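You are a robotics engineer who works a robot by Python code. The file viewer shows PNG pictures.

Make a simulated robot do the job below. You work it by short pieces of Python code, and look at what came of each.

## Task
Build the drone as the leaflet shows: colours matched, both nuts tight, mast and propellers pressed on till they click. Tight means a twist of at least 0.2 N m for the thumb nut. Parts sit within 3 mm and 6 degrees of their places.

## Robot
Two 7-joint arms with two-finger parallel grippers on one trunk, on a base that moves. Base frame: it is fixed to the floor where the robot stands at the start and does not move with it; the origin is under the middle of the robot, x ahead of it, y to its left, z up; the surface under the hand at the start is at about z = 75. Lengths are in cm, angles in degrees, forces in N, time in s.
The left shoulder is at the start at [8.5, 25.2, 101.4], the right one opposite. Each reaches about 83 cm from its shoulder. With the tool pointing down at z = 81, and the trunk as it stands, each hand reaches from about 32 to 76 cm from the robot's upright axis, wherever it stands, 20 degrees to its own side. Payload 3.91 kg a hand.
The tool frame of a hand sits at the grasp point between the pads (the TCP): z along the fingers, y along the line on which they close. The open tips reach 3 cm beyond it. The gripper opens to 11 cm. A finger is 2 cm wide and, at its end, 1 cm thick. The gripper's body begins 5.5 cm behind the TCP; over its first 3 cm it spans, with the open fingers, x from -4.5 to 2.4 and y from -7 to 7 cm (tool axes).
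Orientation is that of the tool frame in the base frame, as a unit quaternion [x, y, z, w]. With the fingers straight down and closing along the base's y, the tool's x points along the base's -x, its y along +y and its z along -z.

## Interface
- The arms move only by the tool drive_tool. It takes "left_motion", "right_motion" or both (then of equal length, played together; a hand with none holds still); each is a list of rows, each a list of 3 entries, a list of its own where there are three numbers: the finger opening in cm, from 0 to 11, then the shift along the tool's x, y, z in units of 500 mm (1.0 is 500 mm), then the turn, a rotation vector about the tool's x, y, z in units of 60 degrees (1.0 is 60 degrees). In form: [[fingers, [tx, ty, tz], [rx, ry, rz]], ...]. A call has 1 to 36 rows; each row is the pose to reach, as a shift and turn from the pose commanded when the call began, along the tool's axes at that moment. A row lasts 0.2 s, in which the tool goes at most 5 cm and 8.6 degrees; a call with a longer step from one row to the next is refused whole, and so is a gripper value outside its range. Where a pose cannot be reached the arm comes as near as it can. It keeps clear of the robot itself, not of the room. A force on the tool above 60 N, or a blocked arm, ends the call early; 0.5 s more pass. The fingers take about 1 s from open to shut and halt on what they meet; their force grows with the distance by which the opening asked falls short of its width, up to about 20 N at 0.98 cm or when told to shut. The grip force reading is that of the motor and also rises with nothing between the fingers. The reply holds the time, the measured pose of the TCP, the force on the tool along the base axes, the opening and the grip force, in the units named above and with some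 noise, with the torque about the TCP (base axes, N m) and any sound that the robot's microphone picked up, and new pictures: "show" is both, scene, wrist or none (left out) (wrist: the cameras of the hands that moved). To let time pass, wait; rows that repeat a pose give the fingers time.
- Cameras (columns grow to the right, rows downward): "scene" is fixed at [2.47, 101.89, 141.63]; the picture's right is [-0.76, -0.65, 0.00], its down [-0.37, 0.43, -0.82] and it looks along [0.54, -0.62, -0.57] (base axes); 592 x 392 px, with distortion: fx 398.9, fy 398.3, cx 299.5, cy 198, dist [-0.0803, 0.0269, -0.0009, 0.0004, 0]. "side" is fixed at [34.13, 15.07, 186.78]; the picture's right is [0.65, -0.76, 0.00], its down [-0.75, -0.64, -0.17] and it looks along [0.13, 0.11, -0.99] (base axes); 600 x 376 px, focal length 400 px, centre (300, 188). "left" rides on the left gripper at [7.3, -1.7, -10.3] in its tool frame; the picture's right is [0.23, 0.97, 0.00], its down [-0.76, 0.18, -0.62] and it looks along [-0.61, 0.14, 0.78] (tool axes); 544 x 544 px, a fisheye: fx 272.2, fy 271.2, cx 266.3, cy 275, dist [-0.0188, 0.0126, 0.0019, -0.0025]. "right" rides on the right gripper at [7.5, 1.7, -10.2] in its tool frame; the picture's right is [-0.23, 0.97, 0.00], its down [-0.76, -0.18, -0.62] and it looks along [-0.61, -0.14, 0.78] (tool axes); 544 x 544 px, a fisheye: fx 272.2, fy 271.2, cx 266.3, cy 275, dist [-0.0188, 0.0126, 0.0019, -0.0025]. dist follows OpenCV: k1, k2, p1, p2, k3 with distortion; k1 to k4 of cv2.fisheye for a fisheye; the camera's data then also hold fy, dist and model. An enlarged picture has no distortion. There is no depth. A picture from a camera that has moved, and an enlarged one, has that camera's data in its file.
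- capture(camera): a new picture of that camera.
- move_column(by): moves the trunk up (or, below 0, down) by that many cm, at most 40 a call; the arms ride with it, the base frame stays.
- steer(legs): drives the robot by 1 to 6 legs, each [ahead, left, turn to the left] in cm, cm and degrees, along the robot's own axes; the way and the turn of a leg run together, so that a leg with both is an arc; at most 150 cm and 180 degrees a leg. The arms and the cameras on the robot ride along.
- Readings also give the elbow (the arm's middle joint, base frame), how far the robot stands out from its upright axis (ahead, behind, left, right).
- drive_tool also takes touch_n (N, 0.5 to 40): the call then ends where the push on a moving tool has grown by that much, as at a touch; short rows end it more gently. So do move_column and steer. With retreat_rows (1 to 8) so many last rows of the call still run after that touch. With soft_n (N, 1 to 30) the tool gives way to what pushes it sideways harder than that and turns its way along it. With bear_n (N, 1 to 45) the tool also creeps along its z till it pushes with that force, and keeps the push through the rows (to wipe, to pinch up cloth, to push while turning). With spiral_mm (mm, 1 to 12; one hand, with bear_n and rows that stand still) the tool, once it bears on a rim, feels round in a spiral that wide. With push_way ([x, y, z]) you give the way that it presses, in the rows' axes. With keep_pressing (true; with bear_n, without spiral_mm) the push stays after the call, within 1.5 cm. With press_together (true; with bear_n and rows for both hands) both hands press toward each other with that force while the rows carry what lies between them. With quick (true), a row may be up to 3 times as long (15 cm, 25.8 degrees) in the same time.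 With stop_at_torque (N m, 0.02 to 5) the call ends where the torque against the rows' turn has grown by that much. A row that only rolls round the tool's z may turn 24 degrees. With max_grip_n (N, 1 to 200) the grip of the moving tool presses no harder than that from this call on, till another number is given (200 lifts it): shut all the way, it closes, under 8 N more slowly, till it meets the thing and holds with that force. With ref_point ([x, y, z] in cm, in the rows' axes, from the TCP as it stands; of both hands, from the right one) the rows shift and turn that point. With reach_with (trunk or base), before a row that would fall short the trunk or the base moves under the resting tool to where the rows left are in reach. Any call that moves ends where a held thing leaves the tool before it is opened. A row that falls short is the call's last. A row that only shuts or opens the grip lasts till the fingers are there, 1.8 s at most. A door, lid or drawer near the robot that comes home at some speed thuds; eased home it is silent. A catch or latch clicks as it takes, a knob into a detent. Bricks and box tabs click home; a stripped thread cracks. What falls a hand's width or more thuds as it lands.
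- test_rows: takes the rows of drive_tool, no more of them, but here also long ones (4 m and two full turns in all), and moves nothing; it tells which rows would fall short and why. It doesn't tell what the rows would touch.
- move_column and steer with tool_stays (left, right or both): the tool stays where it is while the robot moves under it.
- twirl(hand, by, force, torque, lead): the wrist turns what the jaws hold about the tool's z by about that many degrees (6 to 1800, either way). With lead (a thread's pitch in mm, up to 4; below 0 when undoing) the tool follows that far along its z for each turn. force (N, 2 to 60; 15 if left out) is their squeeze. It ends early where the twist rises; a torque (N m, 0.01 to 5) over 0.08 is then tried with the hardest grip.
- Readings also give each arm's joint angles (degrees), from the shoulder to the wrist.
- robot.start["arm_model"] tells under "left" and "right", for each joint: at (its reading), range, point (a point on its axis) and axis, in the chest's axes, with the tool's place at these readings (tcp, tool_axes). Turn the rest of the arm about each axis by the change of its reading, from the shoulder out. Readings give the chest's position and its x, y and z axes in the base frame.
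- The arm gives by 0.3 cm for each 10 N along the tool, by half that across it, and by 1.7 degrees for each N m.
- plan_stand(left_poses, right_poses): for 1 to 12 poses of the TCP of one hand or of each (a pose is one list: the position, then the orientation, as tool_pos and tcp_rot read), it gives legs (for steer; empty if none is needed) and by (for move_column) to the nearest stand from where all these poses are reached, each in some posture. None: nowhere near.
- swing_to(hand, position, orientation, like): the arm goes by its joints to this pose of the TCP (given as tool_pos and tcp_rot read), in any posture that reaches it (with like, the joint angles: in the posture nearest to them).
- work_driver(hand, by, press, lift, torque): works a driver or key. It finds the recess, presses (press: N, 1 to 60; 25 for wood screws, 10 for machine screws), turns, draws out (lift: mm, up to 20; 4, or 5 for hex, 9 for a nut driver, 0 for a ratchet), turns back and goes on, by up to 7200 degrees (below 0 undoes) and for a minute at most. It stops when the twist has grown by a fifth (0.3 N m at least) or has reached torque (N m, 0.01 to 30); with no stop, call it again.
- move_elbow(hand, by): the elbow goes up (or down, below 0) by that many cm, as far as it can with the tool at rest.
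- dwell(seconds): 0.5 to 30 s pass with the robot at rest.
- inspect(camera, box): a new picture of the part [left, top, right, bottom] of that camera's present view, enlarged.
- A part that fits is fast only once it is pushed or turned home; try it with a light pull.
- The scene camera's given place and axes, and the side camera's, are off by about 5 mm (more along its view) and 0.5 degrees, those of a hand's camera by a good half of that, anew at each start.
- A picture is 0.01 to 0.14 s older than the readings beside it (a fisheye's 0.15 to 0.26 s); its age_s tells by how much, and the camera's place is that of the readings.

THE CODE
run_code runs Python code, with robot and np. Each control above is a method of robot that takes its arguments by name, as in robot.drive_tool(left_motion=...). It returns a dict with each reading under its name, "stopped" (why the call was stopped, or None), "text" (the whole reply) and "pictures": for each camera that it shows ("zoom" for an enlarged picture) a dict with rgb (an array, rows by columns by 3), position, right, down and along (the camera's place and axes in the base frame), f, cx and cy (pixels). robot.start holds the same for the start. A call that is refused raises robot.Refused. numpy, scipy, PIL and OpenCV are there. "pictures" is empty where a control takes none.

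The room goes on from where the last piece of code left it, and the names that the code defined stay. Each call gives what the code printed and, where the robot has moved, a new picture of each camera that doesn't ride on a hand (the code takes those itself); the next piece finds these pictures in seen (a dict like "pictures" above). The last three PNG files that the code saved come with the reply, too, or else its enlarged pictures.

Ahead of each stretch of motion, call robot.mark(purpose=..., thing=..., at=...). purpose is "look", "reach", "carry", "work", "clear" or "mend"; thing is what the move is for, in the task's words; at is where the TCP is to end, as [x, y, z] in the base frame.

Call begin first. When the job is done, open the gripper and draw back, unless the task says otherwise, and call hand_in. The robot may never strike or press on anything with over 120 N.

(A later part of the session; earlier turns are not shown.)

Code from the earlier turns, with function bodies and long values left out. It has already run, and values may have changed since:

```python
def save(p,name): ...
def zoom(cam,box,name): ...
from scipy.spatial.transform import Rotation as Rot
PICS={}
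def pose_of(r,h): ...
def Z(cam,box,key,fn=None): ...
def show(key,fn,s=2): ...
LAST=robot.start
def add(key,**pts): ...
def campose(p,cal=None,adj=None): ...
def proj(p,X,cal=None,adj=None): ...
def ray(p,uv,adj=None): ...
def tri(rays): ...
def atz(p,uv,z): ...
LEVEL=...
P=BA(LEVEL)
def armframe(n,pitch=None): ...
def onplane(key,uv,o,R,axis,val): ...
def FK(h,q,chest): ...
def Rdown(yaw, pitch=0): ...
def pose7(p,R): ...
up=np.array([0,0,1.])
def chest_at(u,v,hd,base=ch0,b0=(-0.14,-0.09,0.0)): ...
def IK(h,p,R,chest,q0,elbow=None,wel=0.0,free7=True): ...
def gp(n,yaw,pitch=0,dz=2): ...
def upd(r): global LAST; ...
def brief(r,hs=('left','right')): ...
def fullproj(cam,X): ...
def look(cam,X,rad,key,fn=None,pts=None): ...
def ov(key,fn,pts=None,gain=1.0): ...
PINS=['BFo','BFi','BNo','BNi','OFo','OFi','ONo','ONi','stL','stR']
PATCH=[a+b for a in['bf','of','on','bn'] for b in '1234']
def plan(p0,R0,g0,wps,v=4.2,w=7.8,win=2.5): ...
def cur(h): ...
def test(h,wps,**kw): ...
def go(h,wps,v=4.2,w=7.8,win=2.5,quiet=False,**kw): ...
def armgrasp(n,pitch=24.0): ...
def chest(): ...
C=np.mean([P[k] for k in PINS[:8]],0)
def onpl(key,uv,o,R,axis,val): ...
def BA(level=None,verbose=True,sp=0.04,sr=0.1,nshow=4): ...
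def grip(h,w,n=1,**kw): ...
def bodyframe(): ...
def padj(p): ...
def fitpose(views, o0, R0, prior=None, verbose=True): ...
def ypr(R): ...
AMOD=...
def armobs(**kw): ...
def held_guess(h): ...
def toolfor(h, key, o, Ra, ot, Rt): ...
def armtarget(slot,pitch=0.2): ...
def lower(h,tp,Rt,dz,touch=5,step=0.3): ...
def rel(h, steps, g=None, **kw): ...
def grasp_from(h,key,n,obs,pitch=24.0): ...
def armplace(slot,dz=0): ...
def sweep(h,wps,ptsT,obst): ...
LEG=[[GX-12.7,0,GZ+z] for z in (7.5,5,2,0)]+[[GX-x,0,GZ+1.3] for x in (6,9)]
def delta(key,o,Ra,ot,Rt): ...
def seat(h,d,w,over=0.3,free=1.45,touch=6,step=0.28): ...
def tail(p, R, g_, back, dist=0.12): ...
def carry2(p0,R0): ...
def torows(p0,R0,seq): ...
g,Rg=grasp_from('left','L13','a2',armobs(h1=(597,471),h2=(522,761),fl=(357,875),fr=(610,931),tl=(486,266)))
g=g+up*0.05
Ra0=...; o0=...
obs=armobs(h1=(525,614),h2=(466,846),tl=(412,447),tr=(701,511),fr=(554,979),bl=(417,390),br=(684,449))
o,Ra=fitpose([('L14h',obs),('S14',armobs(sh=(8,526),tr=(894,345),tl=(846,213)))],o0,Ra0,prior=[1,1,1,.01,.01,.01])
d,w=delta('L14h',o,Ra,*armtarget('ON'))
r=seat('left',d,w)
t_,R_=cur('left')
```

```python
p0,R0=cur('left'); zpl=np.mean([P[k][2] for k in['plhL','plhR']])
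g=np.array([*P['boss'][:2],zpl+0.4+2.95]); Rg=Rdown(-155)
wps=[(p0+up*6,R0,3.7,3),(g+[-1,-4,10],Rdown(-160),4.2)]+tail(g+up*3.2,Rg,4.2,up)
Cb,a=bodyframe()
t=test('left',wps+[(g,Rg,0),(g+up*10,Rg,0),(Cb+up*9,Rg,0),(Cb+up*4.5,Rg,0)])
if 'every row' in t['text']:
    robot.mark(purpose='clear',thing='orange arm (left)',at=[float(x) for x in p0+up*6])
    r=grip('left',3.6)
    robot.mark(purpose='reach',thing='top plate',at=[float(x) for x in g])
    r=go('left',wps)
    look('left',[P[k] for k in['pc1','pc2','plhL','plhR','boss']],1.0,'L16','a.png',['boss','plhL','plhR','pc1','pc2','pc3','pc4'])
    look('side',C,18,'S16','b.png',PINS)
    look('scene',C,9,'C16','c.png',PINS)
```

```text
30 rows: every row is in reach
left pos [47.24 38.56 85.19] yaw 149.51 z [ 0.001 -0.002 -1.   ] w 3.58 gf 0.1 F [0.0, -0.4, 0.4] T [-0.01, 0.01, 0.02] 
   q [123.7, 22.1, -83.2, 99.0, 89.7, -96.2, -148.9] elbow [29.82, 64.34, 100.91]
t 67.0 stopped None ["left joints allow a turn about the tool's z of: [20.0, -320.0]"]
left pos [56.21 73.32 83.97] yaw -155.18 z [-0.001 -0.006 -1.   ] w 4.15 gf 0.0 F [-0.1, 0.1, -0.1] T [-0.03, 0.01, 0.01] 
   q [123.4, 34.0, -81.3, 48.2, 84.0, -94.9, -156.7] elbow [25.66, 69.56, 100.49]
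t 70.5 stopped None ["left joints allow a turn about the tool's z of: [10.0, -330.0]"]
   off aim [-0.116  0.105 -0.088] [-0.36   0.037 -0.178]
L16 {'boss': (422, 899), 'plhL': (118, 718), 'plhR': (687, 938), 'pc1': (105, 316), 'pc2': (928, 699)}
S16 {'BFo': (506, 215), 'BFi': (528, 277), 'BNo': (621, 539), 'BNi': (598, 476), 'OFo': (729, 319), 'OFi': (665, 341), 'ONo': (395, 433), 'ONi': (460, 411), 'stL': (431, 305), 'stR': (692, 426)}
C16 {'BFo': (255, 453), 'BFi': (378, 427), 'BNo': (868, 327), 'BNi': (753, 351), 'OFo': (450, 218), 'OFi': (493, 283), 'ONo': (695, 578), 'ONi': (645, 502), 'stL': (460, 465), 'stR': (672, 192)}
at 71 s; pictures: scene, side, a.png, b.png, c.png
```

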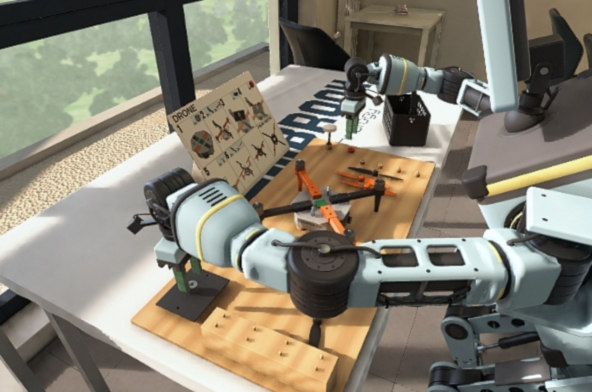

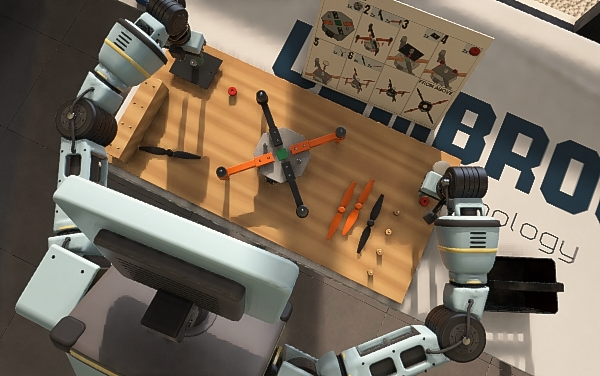

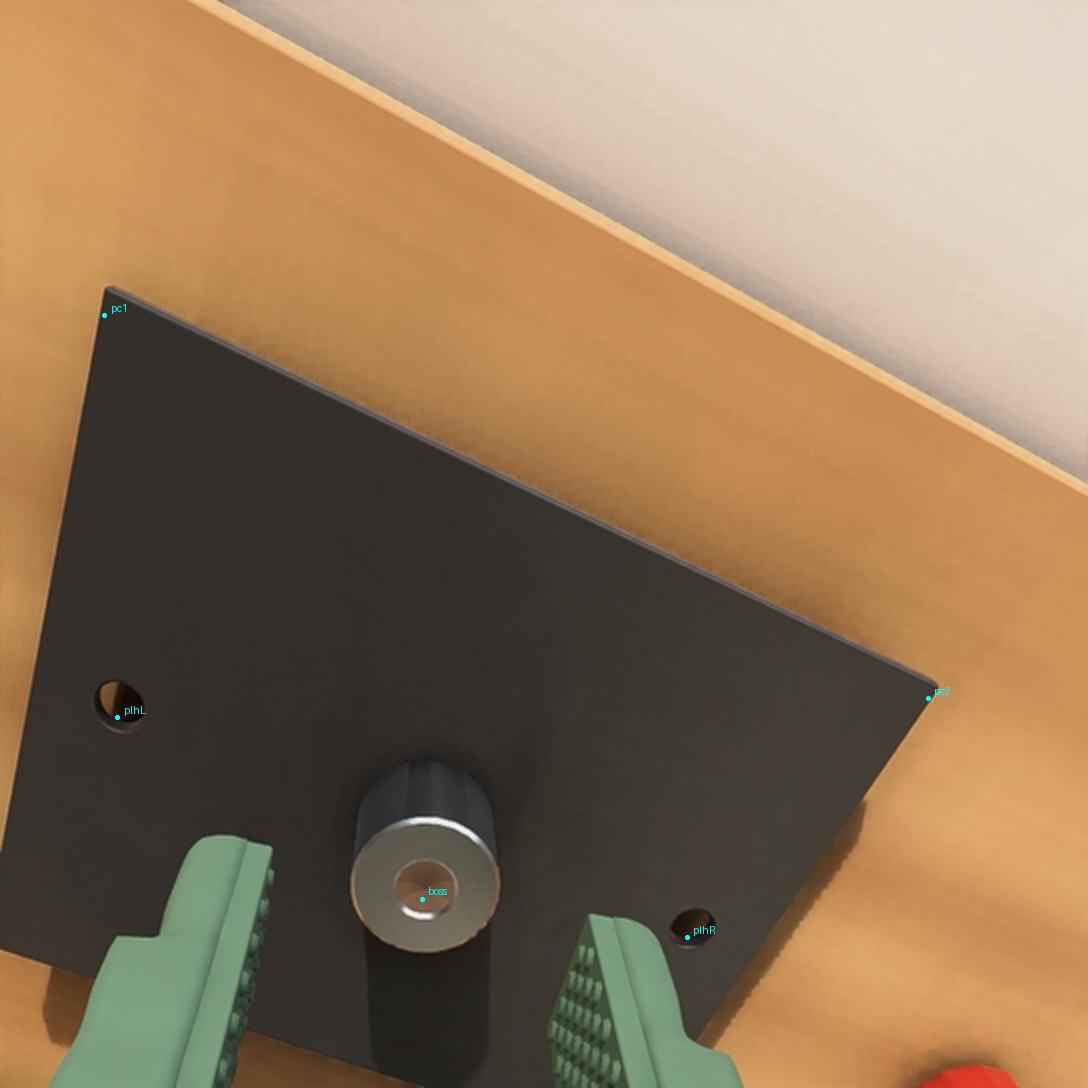

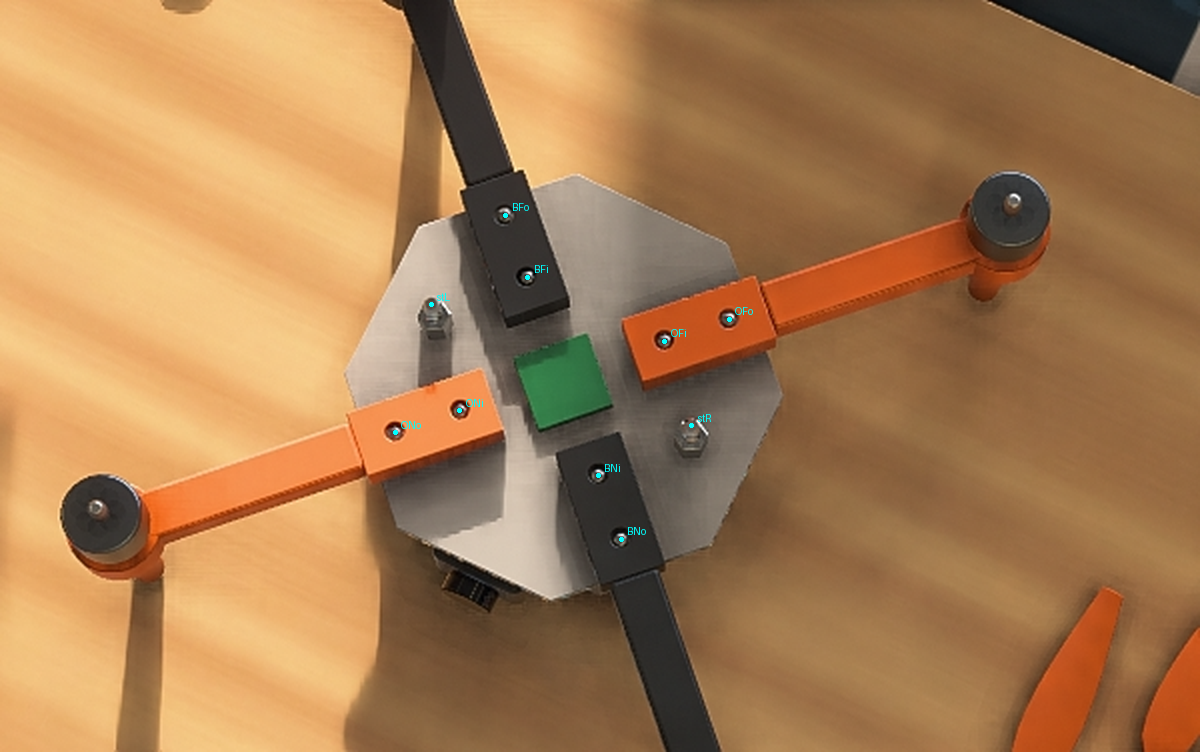

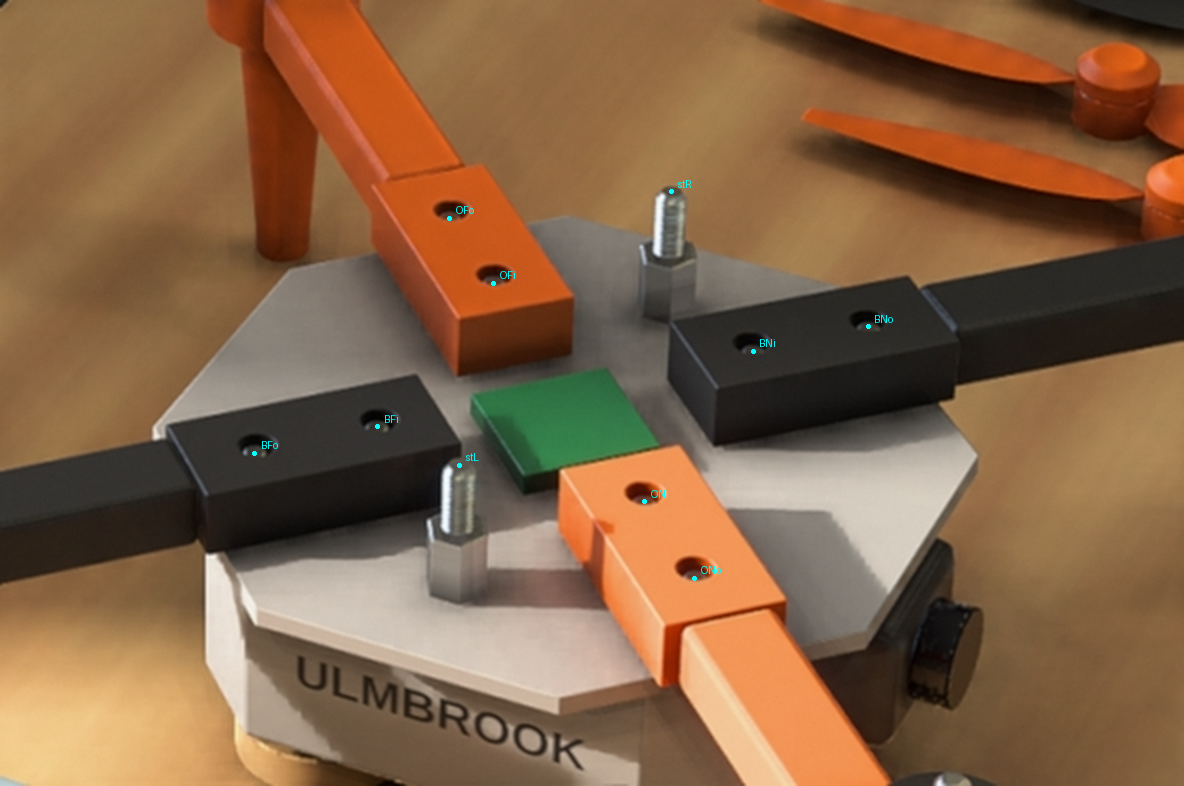

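```python
add('S16',kbf1=(461,190),kbf2=(523,170),kof1=(756,276),kof2=(776,341),kon2=(346,414),kon1=(369,477),kbn2=(603,585),kbn1=(664,563),mOF=(1013,201),mON=(96,508))
add('C16',kbf1=(204,496),kbf2=(167,426),kof1=(373,186),kof2=(483,165),kon2=(665,627),kon1=(786,601),kbn2=(957,338),kbn1=(909,276))
add('L16',boss=(426,888),plhL=(119,707),plhR=(693,928),pc1=(107,292),pc2=(937,688)); PICS['L16']['sig']=2
LEVEL.append(['kbf1','kbf2','kof1','kof2','kon1','kon2','kbn1','kbn2']); LEVEL.append(['pc1','pc2','pc3','pc4','plhL','plhR'])
BA(sp=0.09)
a=padj(PICS['L16']); zpl=np.mean([P[k][2] for k in['plhL','plhR']])
g=np.array([*P['boss'][:2],zpl+0.4+2.95])-a[:3]; print(g,P['boss'],zpl)
PO=np.array([*((P['plhL']+P['plhR'])/2)[:2],zpl]); pa=np.degrees(np.arctan2(*(P['plhL']-P['plhR'])[[1,0]]))-90; PR=Rot.from_euler('Z',pa,degrees=True).as_matrix()
PMOD={k:(P[k]-PO)@PR for k in['boss','plhL','plhR','pc1','pc2','pc3','pc4']}; print(pa,PMOD)
r=go('left',[(g,Rg,3.4)],v=2,win=1.5)
if not r['stopped'] and np.linalg.norm(cur('left')[0]-g)<0.35:
    r=grip('left',0); p0,R0=cur('left')
    SC=(P['stL']+P['stR'])/2; tp=np.array([SC[0],SC[1],SC[2]+0.75+0.25+3.35])
    wps=[(p0+up*3,R0,0,2.2),(np.array([54.5,66,91.5]),Rg,0),(tp+[0.3,3,2.7],Rg,0)]+tail(tp,Rg,0,up)
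    if 1.4<LAST['left_width']<2.0:
        robot.mark(purpose='carry',thing='top plate',at=[float(x) for x in tp-up*2.1])
        r=go('left',wps)
        t_,R_=cur('left'); o0=t_-up*3.35; pts={k:o0+PR@v for k,v in PMOD.items()}
        look('left',[pts[k] for k in['pc1','pc2','plhL','plhR']]+[P['o1'],P['o2']],0.8,'L17','a.png',{**pts,**{k:P[k] for k in['o1','o2','o3','o8','kbf1','kbf2','kof1','kof2','stL','stR']}})
        look('side',o0,8,'S17','b.png',{**pts,**{k:P[k] for k in['stL','stR']}})
        look('right',o0,8,'R17','c.png',{**pts,**{k:P[k] for k in['stL','stR']}})
```

```text
side [ 0.372 -0.24   0.   ] [-0.034  0.307 -0.134] sd [0.159 0.156 0.148]
scene [ 0.424  0.493 -0.026] [-0.13  -0.141 -0.286] sd [0.107 0.112 0.132]
left [ 0.123 -0.087 -0.148] [ 0.094 -0.186  0.072] sd [0.03  0.077 0.088]
right [0.184 0.378 0.475] [-0.156 -0.243 -0.202] sd [0.027 0.079 0.086]
{'A': array([1.034, 2.927]), 'B': array([-0.841,  2.93 ])} C [52.155 35.721 83.139] deck 81.97649297182267
('left', 48.3) [ 0.023 -0.131  0.003] [ 0.01  -0.038 -0.032]
('left', 56.9) [ 0.105 -0.057  0.113] [ 0.003 -0.021  0.012]
('left', 64.0) [-0.019 -0.102  0.034] [ 0.    -0.012  0.035]
('left', 70.5) [-0.113 -0.029 -0.003] [0.003 0.012 0.003]
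[56.481 73.258 80.859] [56.368 73.229 79.713] 77.50606424686251
15.462382734258966 {'boss': array([-0.003, -0.014,  2.207]), 'plhL': array([ 0.   ,  5.014, -0.003]), 'plhR': array([ 0.   , -5.014,  0.003]), 'pc1': array([ 4.942,  6.28 , -0.003]), 'pc2': array([ 4.933, -6.295, -0.007]), 'pc3': array([-4.952, -6.302, -0.012]), 'pc4': array([-4.967,  6.296, -0.014])}
left pos [56.52 73.28 80.74] yaw -154.93 z [ 0.     0.008 -1.   ] w 3.45 gf 0.1 F [-0.9, 0.1, 1.3] T [-0.02, 0.0, -0.01] 
   q [121.8, 33.6, -84.3, 47.7, 84.9, -90.9, -156.2] elbow [25.96, 69.61, 99.52]
t 72.1 stopped None ["left joints allow a turn about the tool's z of: [10.0, -330.0]"]
   off aim [ 0.039  0.022 -0.119] [ 0.472 -0.013  0.07 ]
left pos [56.53 73.29 80.76] yaw -154.93 z [ 0.     0.008 -1.   ] w 2.12 gf 19.5 F [0.1, 0.2, 0.6] T [-0.03, -0.01, 0.0] 
   q [121.8, 33.6, -84.3, 47.7, 84.9, -90.9, -156.3] elbow [25.96, 69.61, 99.52]
t 72.7 stopped None ["left joints allow a turn about the tool's z of: [10.0, -330.0]"]
at 73 s; pictures: scene, side
```

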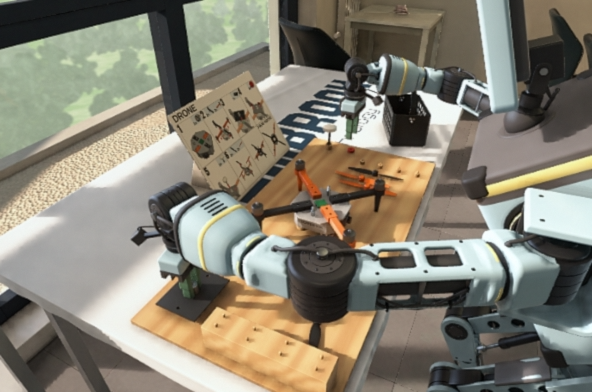

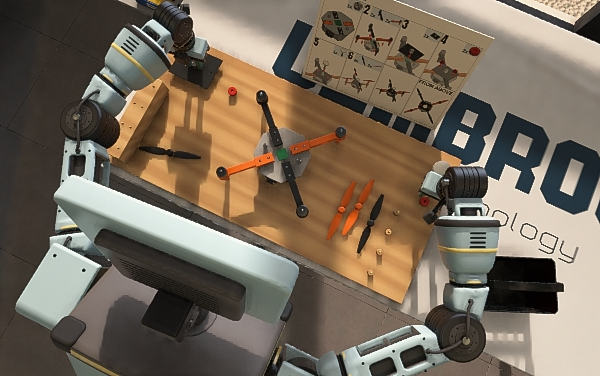

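```python
dia=np.linalg.norm(atz(PICS['L16'],(351,886),P['boss'][2])-atz(PICS['L16'],(501,886),P['boss'][2])); print('boss dia',dia)
if abs(dia-LAST['left_width'])<0.25:
        robot.mark(purpose='carry',thing='top plate',at=[float(x) for x in tp-up*2.1])
        r=go('left',wps)
        t_,R_=cur('left'); o0=t_-up*3.25; pts={k:o0+PR@v for k,v in PMOD.items()}
        look('left',[pts[k] for k in['pc1','pc2','plhL','plhR']]+[P['o1'],P['o2']],0.8,'L17','a.png',{**pts,**{k:P[k] for k in['o1','o2','o3','o8','kbf1','kbf2','kof1','kof2','stL','stR']}})
        look('side',o0,8,'S17','b.png',{**pts,**{k:P[k] for k in['stL','stR']}})
        look('scene',o0,8,'C17','c.png',{**pts,**{k:P[k] for k in['stL','stR']}})
```

```text
boss dia 2.2033451224201954
left pos [52.17 35.63 89.15] yaw -155.04 z [ 0.001 -0.004 -1.   ] w 2.12 gf 20.1 F [0.3, -0.4, -0.3] T [0.05, -0.03, -0.01] 
   q [126.8, 12.3, -80.9, 82.9, 90.6, -99.5, -99.4] elbow [32.47, 59.06, 102.91]
t 76.4 stopped None ["left joints allow a turn about the tool's z of: [70.0, -270.0]"]
   off aim [ 0.023 -0.095  0.157] [-0.224 -0.05  -0.042]
L17 {'boss': (428, 962), 'plhL': (135, 782), 'plhR': (678, 981), 'pc1': (113, 394), 'pc2': (918, 770), 'pc4': (14, 990), 'o1': (422, 306), 'o2': (752, 481), 'o3': (802, 791), 'o8': (96, 478), 'kbf1': (154, 410), 'kbf2': (294, 341), 'kof1': (817, 604), 'kof2': (831, 733), 'stL': (149, 749), 'stR': (659, 942)}
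S17 {'boss': (528, 347), 'plhL': (244, 250), 'plhR': (824, 519), 'pc2': (1034, 276), 'pc4': (27, 495), 'stL': (245, 269), 'stR': (818, 536)}
C17 {'boss': (570, 253), 'plhL': (445, 517), 'plhR': (677, 221), 'pc1': (138, 482), 'pc2': (450, 123), 'pc3': (968, 252), 'pc4': (698, 639), 'stL': (440, 583), 'stR': (672, 284)}
at 76 s; pictures: scene, side, a.png, b.png, c.png
```

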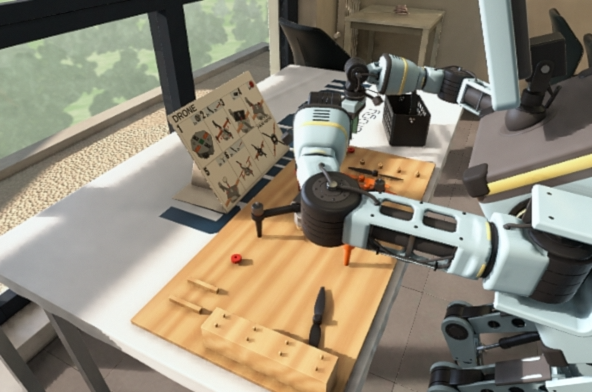

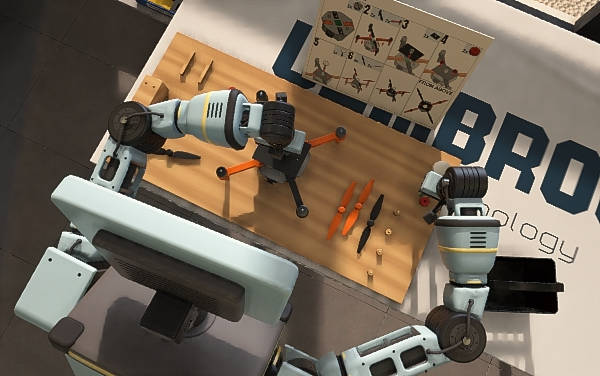

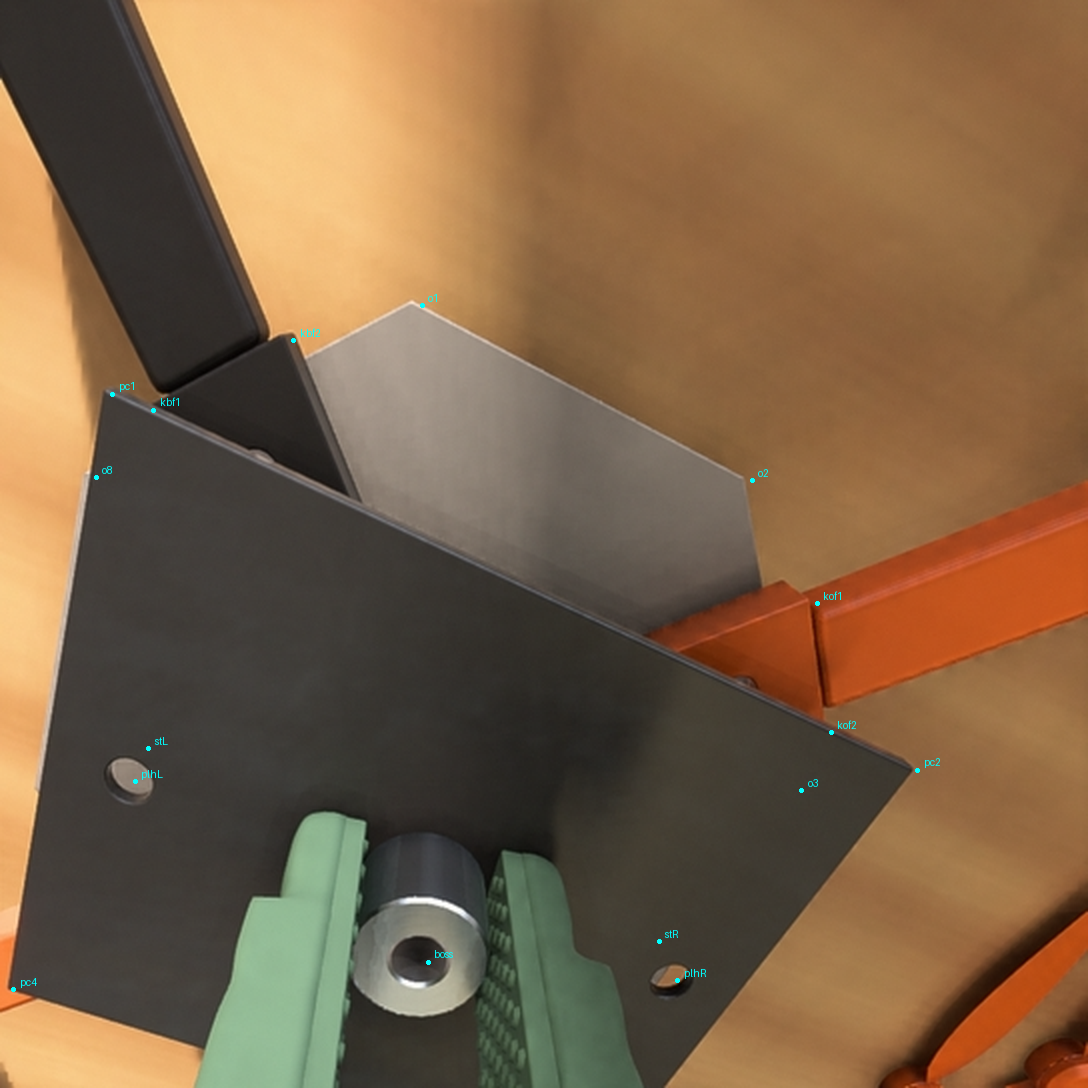

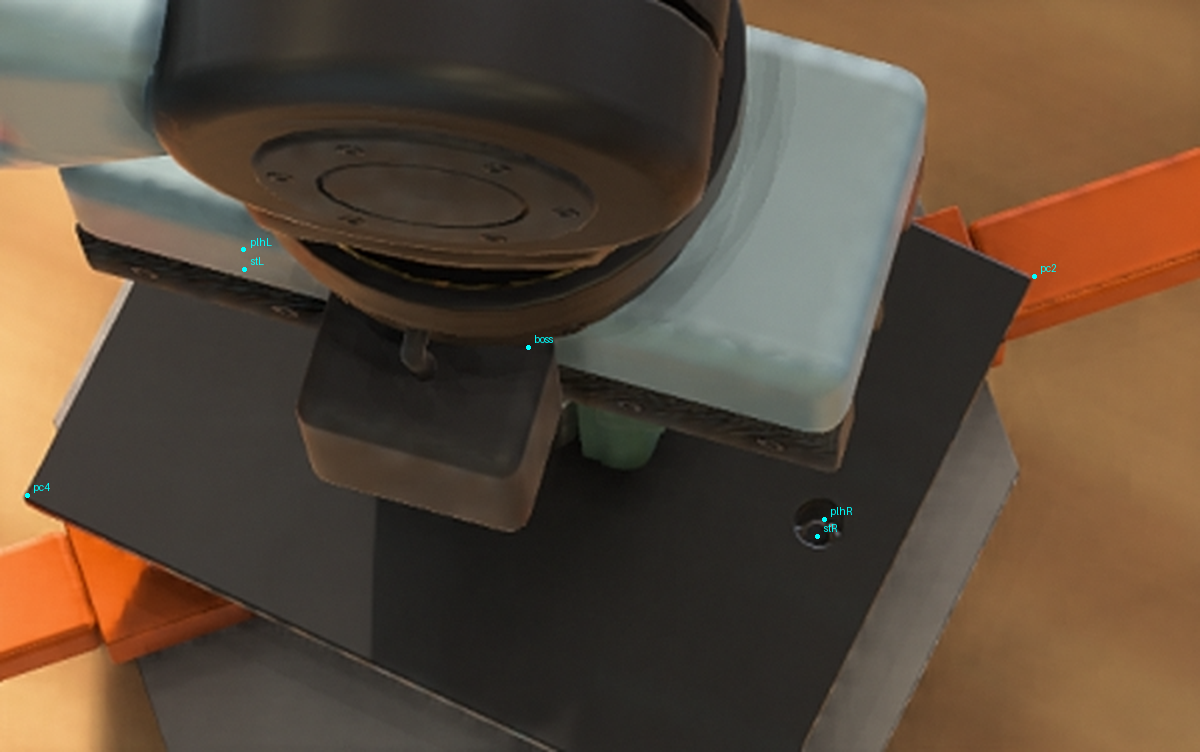

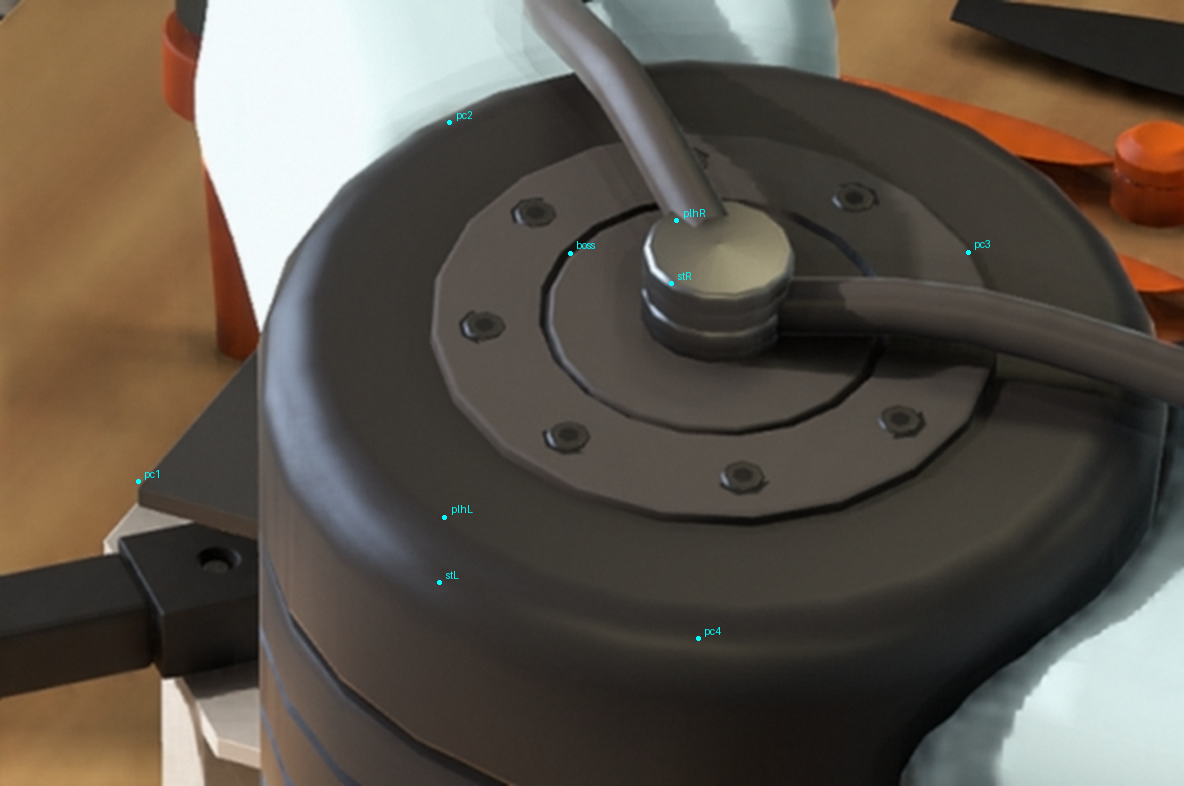

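```python
add('L17',o1=(412,301),o2=(745,478),kof1=(808,601),kbf2=(291,335),o8=(87,472)); PICS['L17']['sig']=2
BA(sp=0.09)
def pobs(**kw): return [(PMOD[k],v) for k,v in kw.items()]
vL=('L17',pobs(boss=(419,961),plhL=(128,781),plhR=(672,981),pc1=(105,392),pc2=(913,770),pc4=(8,988)))
o,Ra=fitpose([vL],o0,PR); print(o,ypr(Ra))
o,Ra=fitpose([vL,('S17',pobs(plhR=(819,523),pc2=(1032,278),pc4=(24,497))),('C17',pobs(pc1=(139,486)))],o0,PR); print(o,ypr(Ra))
SC=(P['stL']+P['stR'])/2; sa=np.degrees(np.arctan2(*(P['stL']-P['stR'])[[1,0]]))-90; Cb,a=bodyframe()
print(SC,sa,Cb,a-45)
ot=np.array([SC[0],SC[1],Cb[2]+1.32+0.3]); d,w=delta('L17',o,Ra,ot,Rot.from_euler('Z',sa,degrees=True).as_matrix()); print(d,w)
```

```text
side [ 0.373 -0.244 -0.004] [-0.033  0.3   -0.132] sd [0.158 0.156 0.148]
scene [ 0.422  0.498 -0.039] [-0.13  -0.143 -0.279] sd [0.107 0.112 0.131]
left [ 0.126 -0.085 -0.151] [ 0.091 -0.174  0.068] sd [0.029 0.076 0.087]
right [0.183 0.379 0.469] [-0.154 -0.24  -0.2  ] sd [0.027 0.078 0.086]
{'A': array([1.037, 2.919]), 'B': array([-0.839,  2.926])} C [52.151 35.734 83.14 ] deck 81.97820657773313
('left', 56.9) [ 0.1   -0.052  0.107] [ 0.004 -0.02   0.011]
('left', 64.0) [-0.022 -0.085  0.033] [ 0.005 -0.011  0.029]
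('left', 70.5) [-0.12  -0.012 -0.003] [0.005 0.013 0.002]
('left', 76.4) [ 0.029 -0.115  0.02 ] [-0.018 -0.009  0.032]
res [ 0.6  0.   0.4 -1.   0.4  0.4 -0.7  0.3 -0.4  0.2 -0.1  0.1] sd [0.016 0.014 0.031] [0.547 0.424 0.164]
[52.147 35.612 85.934] [15.523  0.122 -0.553]
res [-0.8 -0.5 -0.6 -1.6 -1.3  0.9 -0.6 -0.  -2.8  1.  -1.8 -0.2  4.1 -1.9  1.5  0.1  2.6  0.6  1.7 -0.5] sd [0.012 0.011 0.026] [0.257 0.316 0.095]
[52.127 35.625 85.923] [15.4    0.346 -0.591]
[52.143 35.737 84.644] 15.383274010191101 [52.151 35.734 81.978] 15.354961192724105
[ 0.005  0.074 -2.326] [ 0.662 -0.177 -0.019]
at 76 s; pictures: none, as the robot has not moved
```

```python
d[0]-=0.008; d[1]+=0.005
r=seat('left',d,w,free=1.6)
t_,R_=cur('left'); o0=t_-up*3.25; pts={k:o0+PR@v for k,v in PMOD.items()}
look('left',[pts[k] for k in['plhL','plhR']],2,'L18','a.png',['stL','stR'])
look('side',o0,8,'S18','b.png',['stL','stR']);
```

```text
left pos [52.2  35.75 87.11] yaw -154.82 z [ 0.002  0.009 -1.   ] w 2.11 gf 19.7 F [-0.1, 1.3, -0.3] T [-0.05, 0.05, 0.0] 
   q [126.8, 12.5, -83.4, 83.6, 90.4, -97.4, -99.0] elbow [32.38, 59.08, 102.2]
t 78.8 stopped stopped in row 9 (left hand): the force on the tool changed by as much as was asked; the commanded pose now lies on the row's line, as far along as the tool got ["left joints allow a turn about the tool's z of: [70.0, -270.0]", "stopped in row 9 (left hand): the force on the tool changed by as much as was asked; the commanded pose now lies on the row's line, as far along as the tool got"]
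   moved [ 0.03  0.12 -2.04]
L18 {'stL': (170, 497), 'stR': (954, 783)}
S18 {'stL': (245, 241), 'stR': (831, 514)}
at 79 s; pictures: scene, side, a.png, b.png
```

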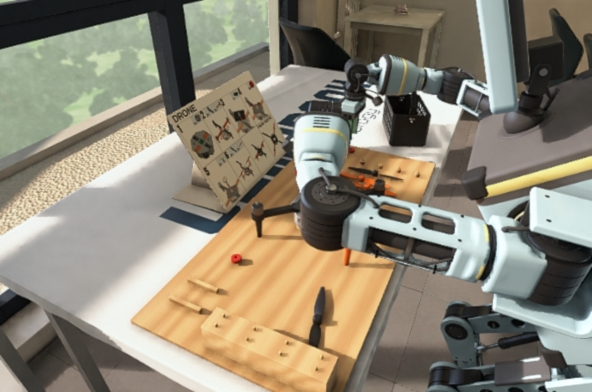

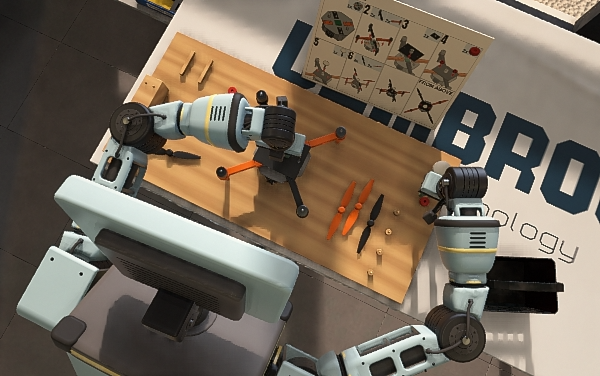

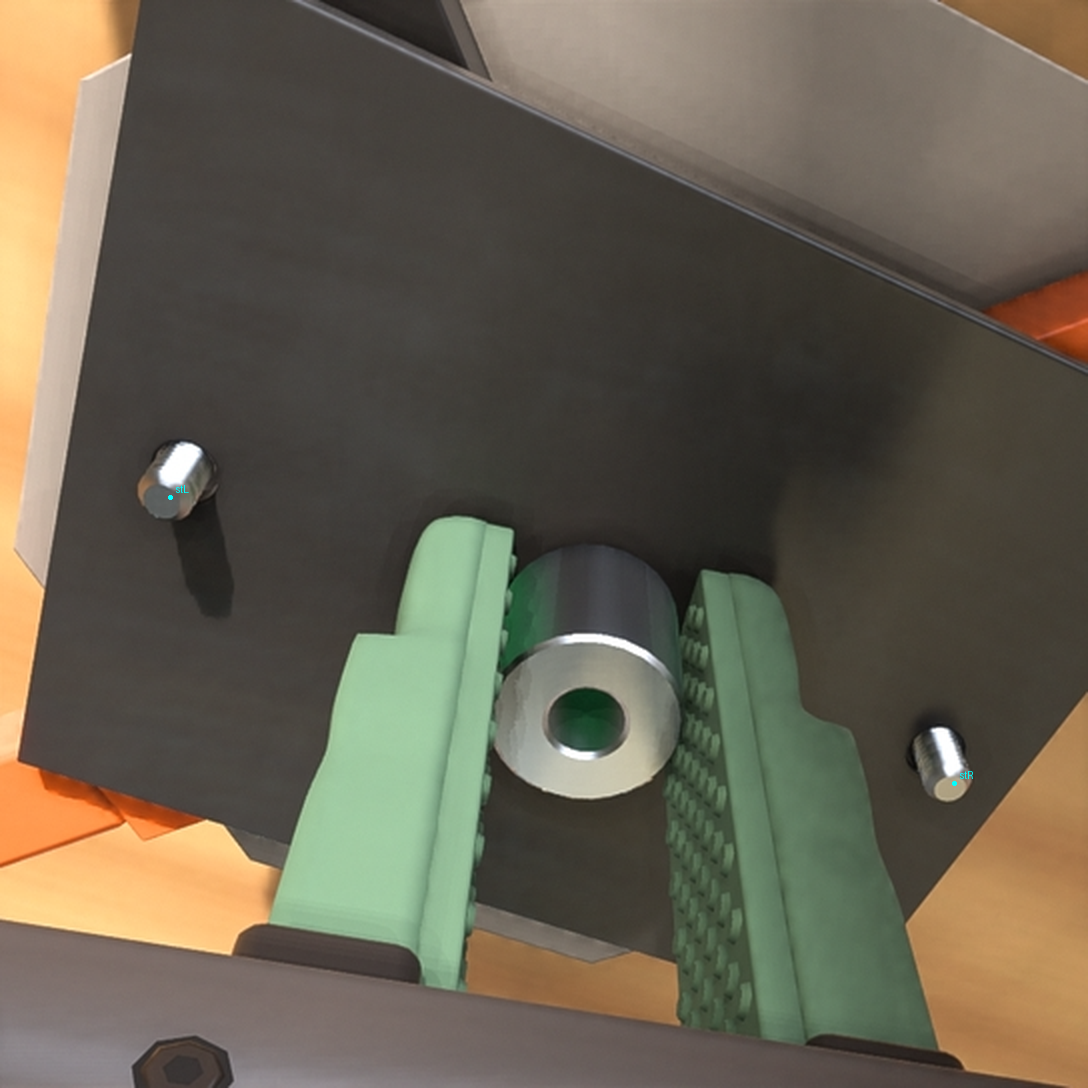

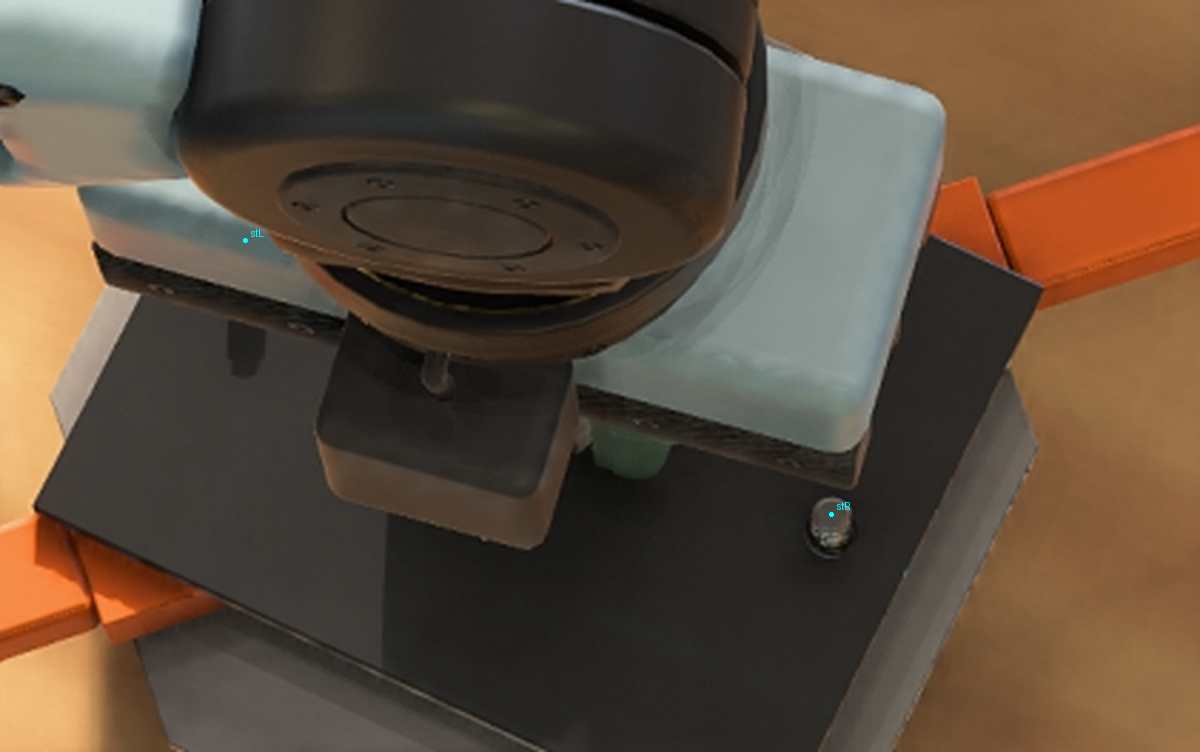

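```python
p0,R0=cur('left'); g=P['nut1']+up*(2.95-0.75); Rg=Rdown(-65)
wps=[(p0+up*5,R0,3.6,3),(g+[-1.2,-3,11.5],Rdown(-80),4.0)]+tail(g+up*2.6,Rg,4.0,up)
t=test('left',wps+[(g,Rg,0),(g+up*11,Rdown(-55),0),(P['stL']+up*7,Rdown(20),0),(P['stL']+up*2,Rdown(25),0)])
if 'every row' in t['text']:
    robot.mark(purpose='clear',thing='top plate',at=[float(x) for x in p0+up*5])
    r=grip('left',3.4)
    robot.mark(purpose='reach',thing='thumb nut (left)',at=[float(x) for x in g])
    r=go('left',wps)
    look('left',P['nut1'],3.0,'L19','a.png',['nut1'])
    look('scene',C,9,'C19','b.png',['stL','stR'])
    look('side',C,9,'S19','c.png',['stL','stR'])
```

```text
33 rows: every row is in reach
left pos [52.19 35.76 87.1 ] yaw -154.82 z [ 0.002  0.009 -1.   ] w 3.41 gf 0.0 F [0.3, 0.1, -0.2] T [0.0, -0.02, 0.0] 
   q [126.8, 12.6, -83.4, 83.6, 90.4, -97.4, -99.0] elbow [32.4, 59.04, 102.1]
t 79.3 stopped None ["left joints allow a turn about the tool's z of: [70.0, -270.0]"]
left pos [57.8  60.18 82.09] yaw -65.09 z [ 0.  0. -1.] w 3.99 gf 0.1 F [0.1, 0.2, 0.2] T [0.0, -0.01, 0.02] 
   q [122.4, 28.6, -84.6, 62.8, 86.0, -92.6, -46.5] elbow [27.64, 67.19, 100.07]
t 83.3 stopped None ["left joints allow a turn about the tool's z of: [120.0, -220.0]"]
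   off aim [ 0.054  0.037 -0.055] [ 0.     0.    -0.092]
L19 {'nut1': (570, 657)}
C19 {'stL': (460, 465), 'stR': (672, 192)}
S19 {'stL': (273, 242), 'stR': (789, 483)}
at 83 s; pictures: scene, side, a.png, b.png, c.png
```

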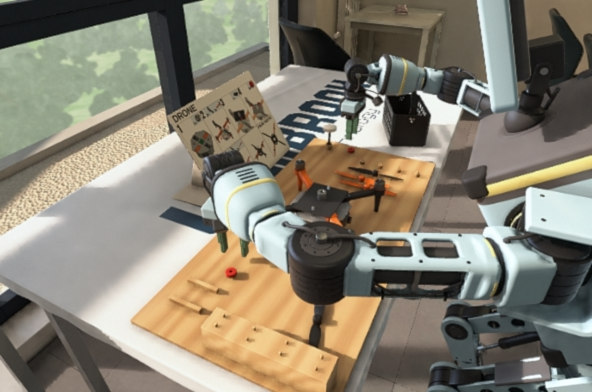

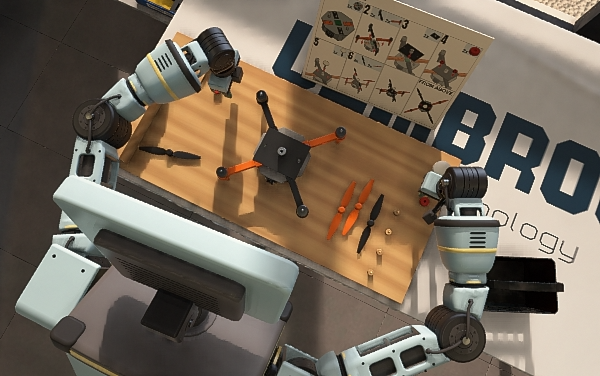

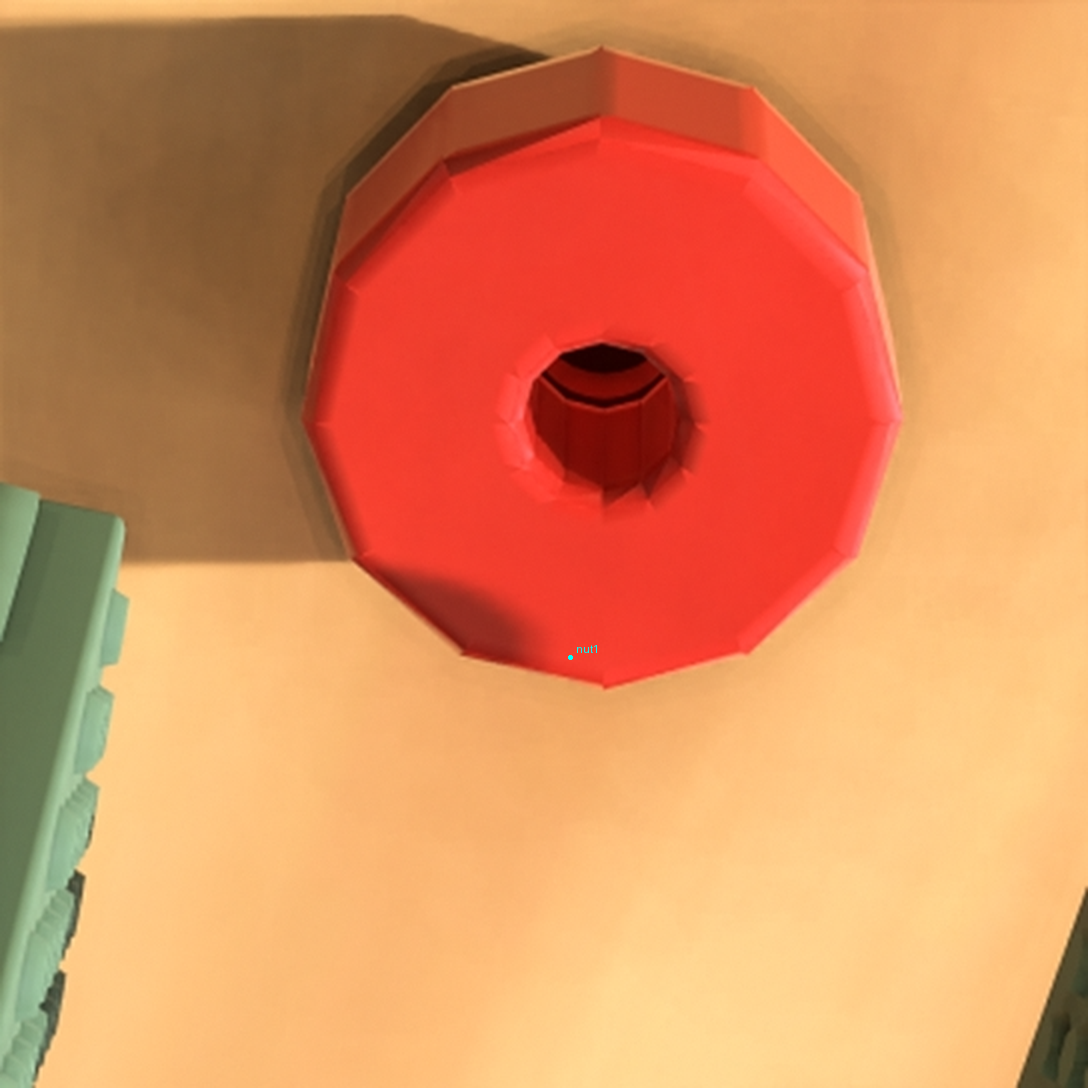

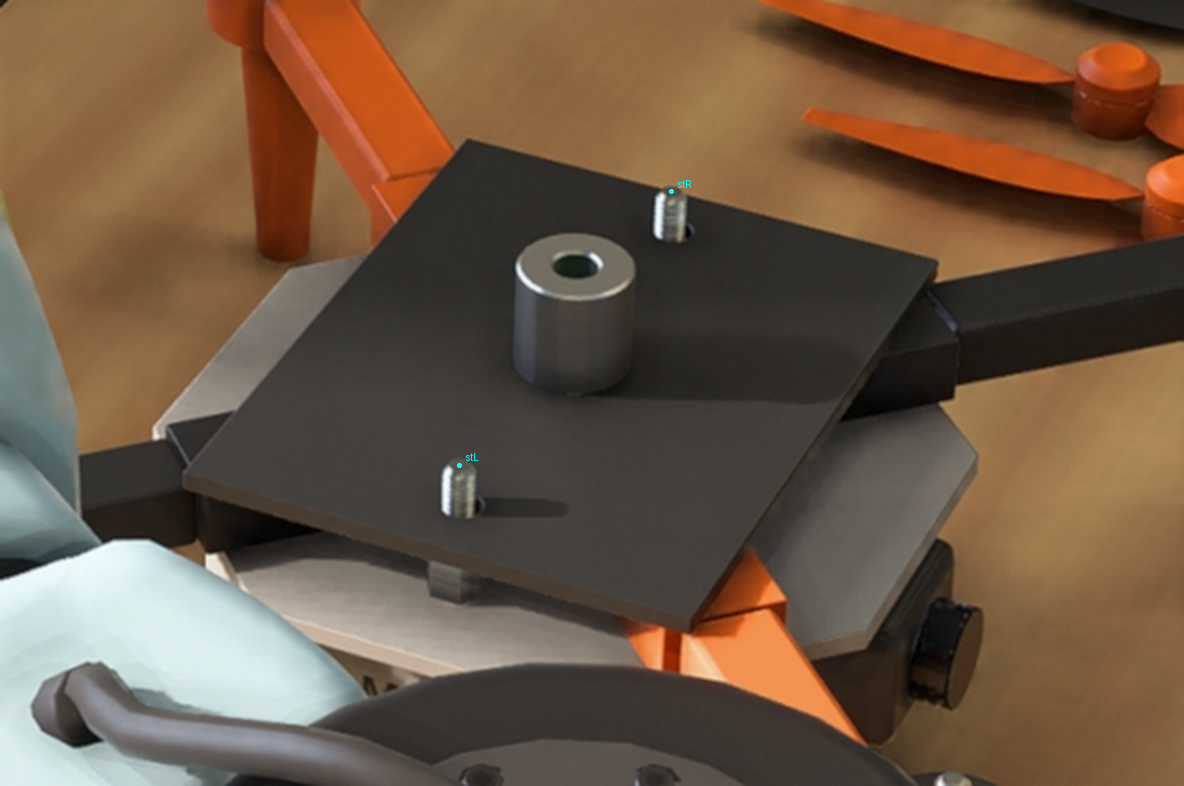

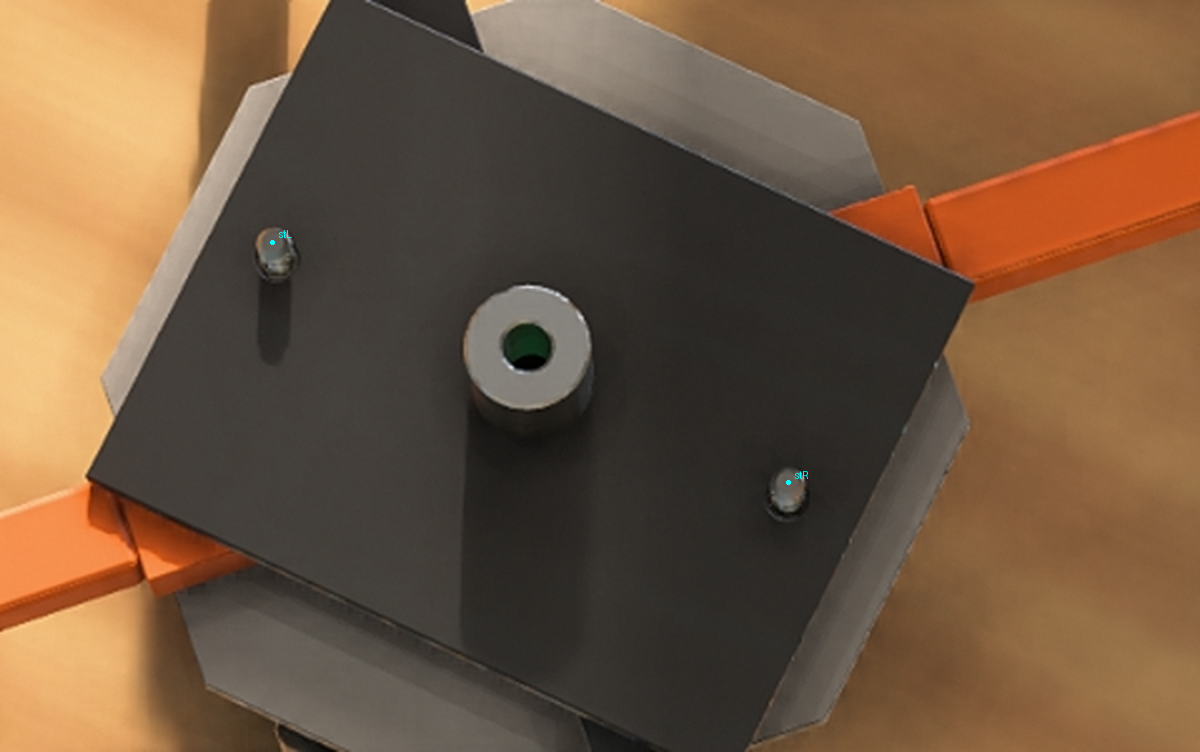

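```python
look('scene',P['nut1']+[-1,3,0],5,'C19n','a.png',['nut1'])
show_=Z('side',[100,20,470,310],'S19all'); ov('S19all','b.png',['nut1','nut2','p1','p2','p3','p4','mast'])
look('left',P['nut1']+[-1,2,0],6,'L19w','c.png',['nut1'])
print(atz(PICS['L19'],(604,417),P['nut1'][2]))
```

```text
C19n {'nut1': (751, 104)}
S19all {'nut1': (463, 183), 'nut2': (963, 470), 'p1': (299, 342), 'p2': (747, 492), 'p3': (792, 484), 'p4': (823, 526), 'mast': (1008, 388)}
L19w {'nut1': (547, 883)}
[57.167 61.139 77.345]
at 83 s; pictures: a.png, b.png, c.png
```

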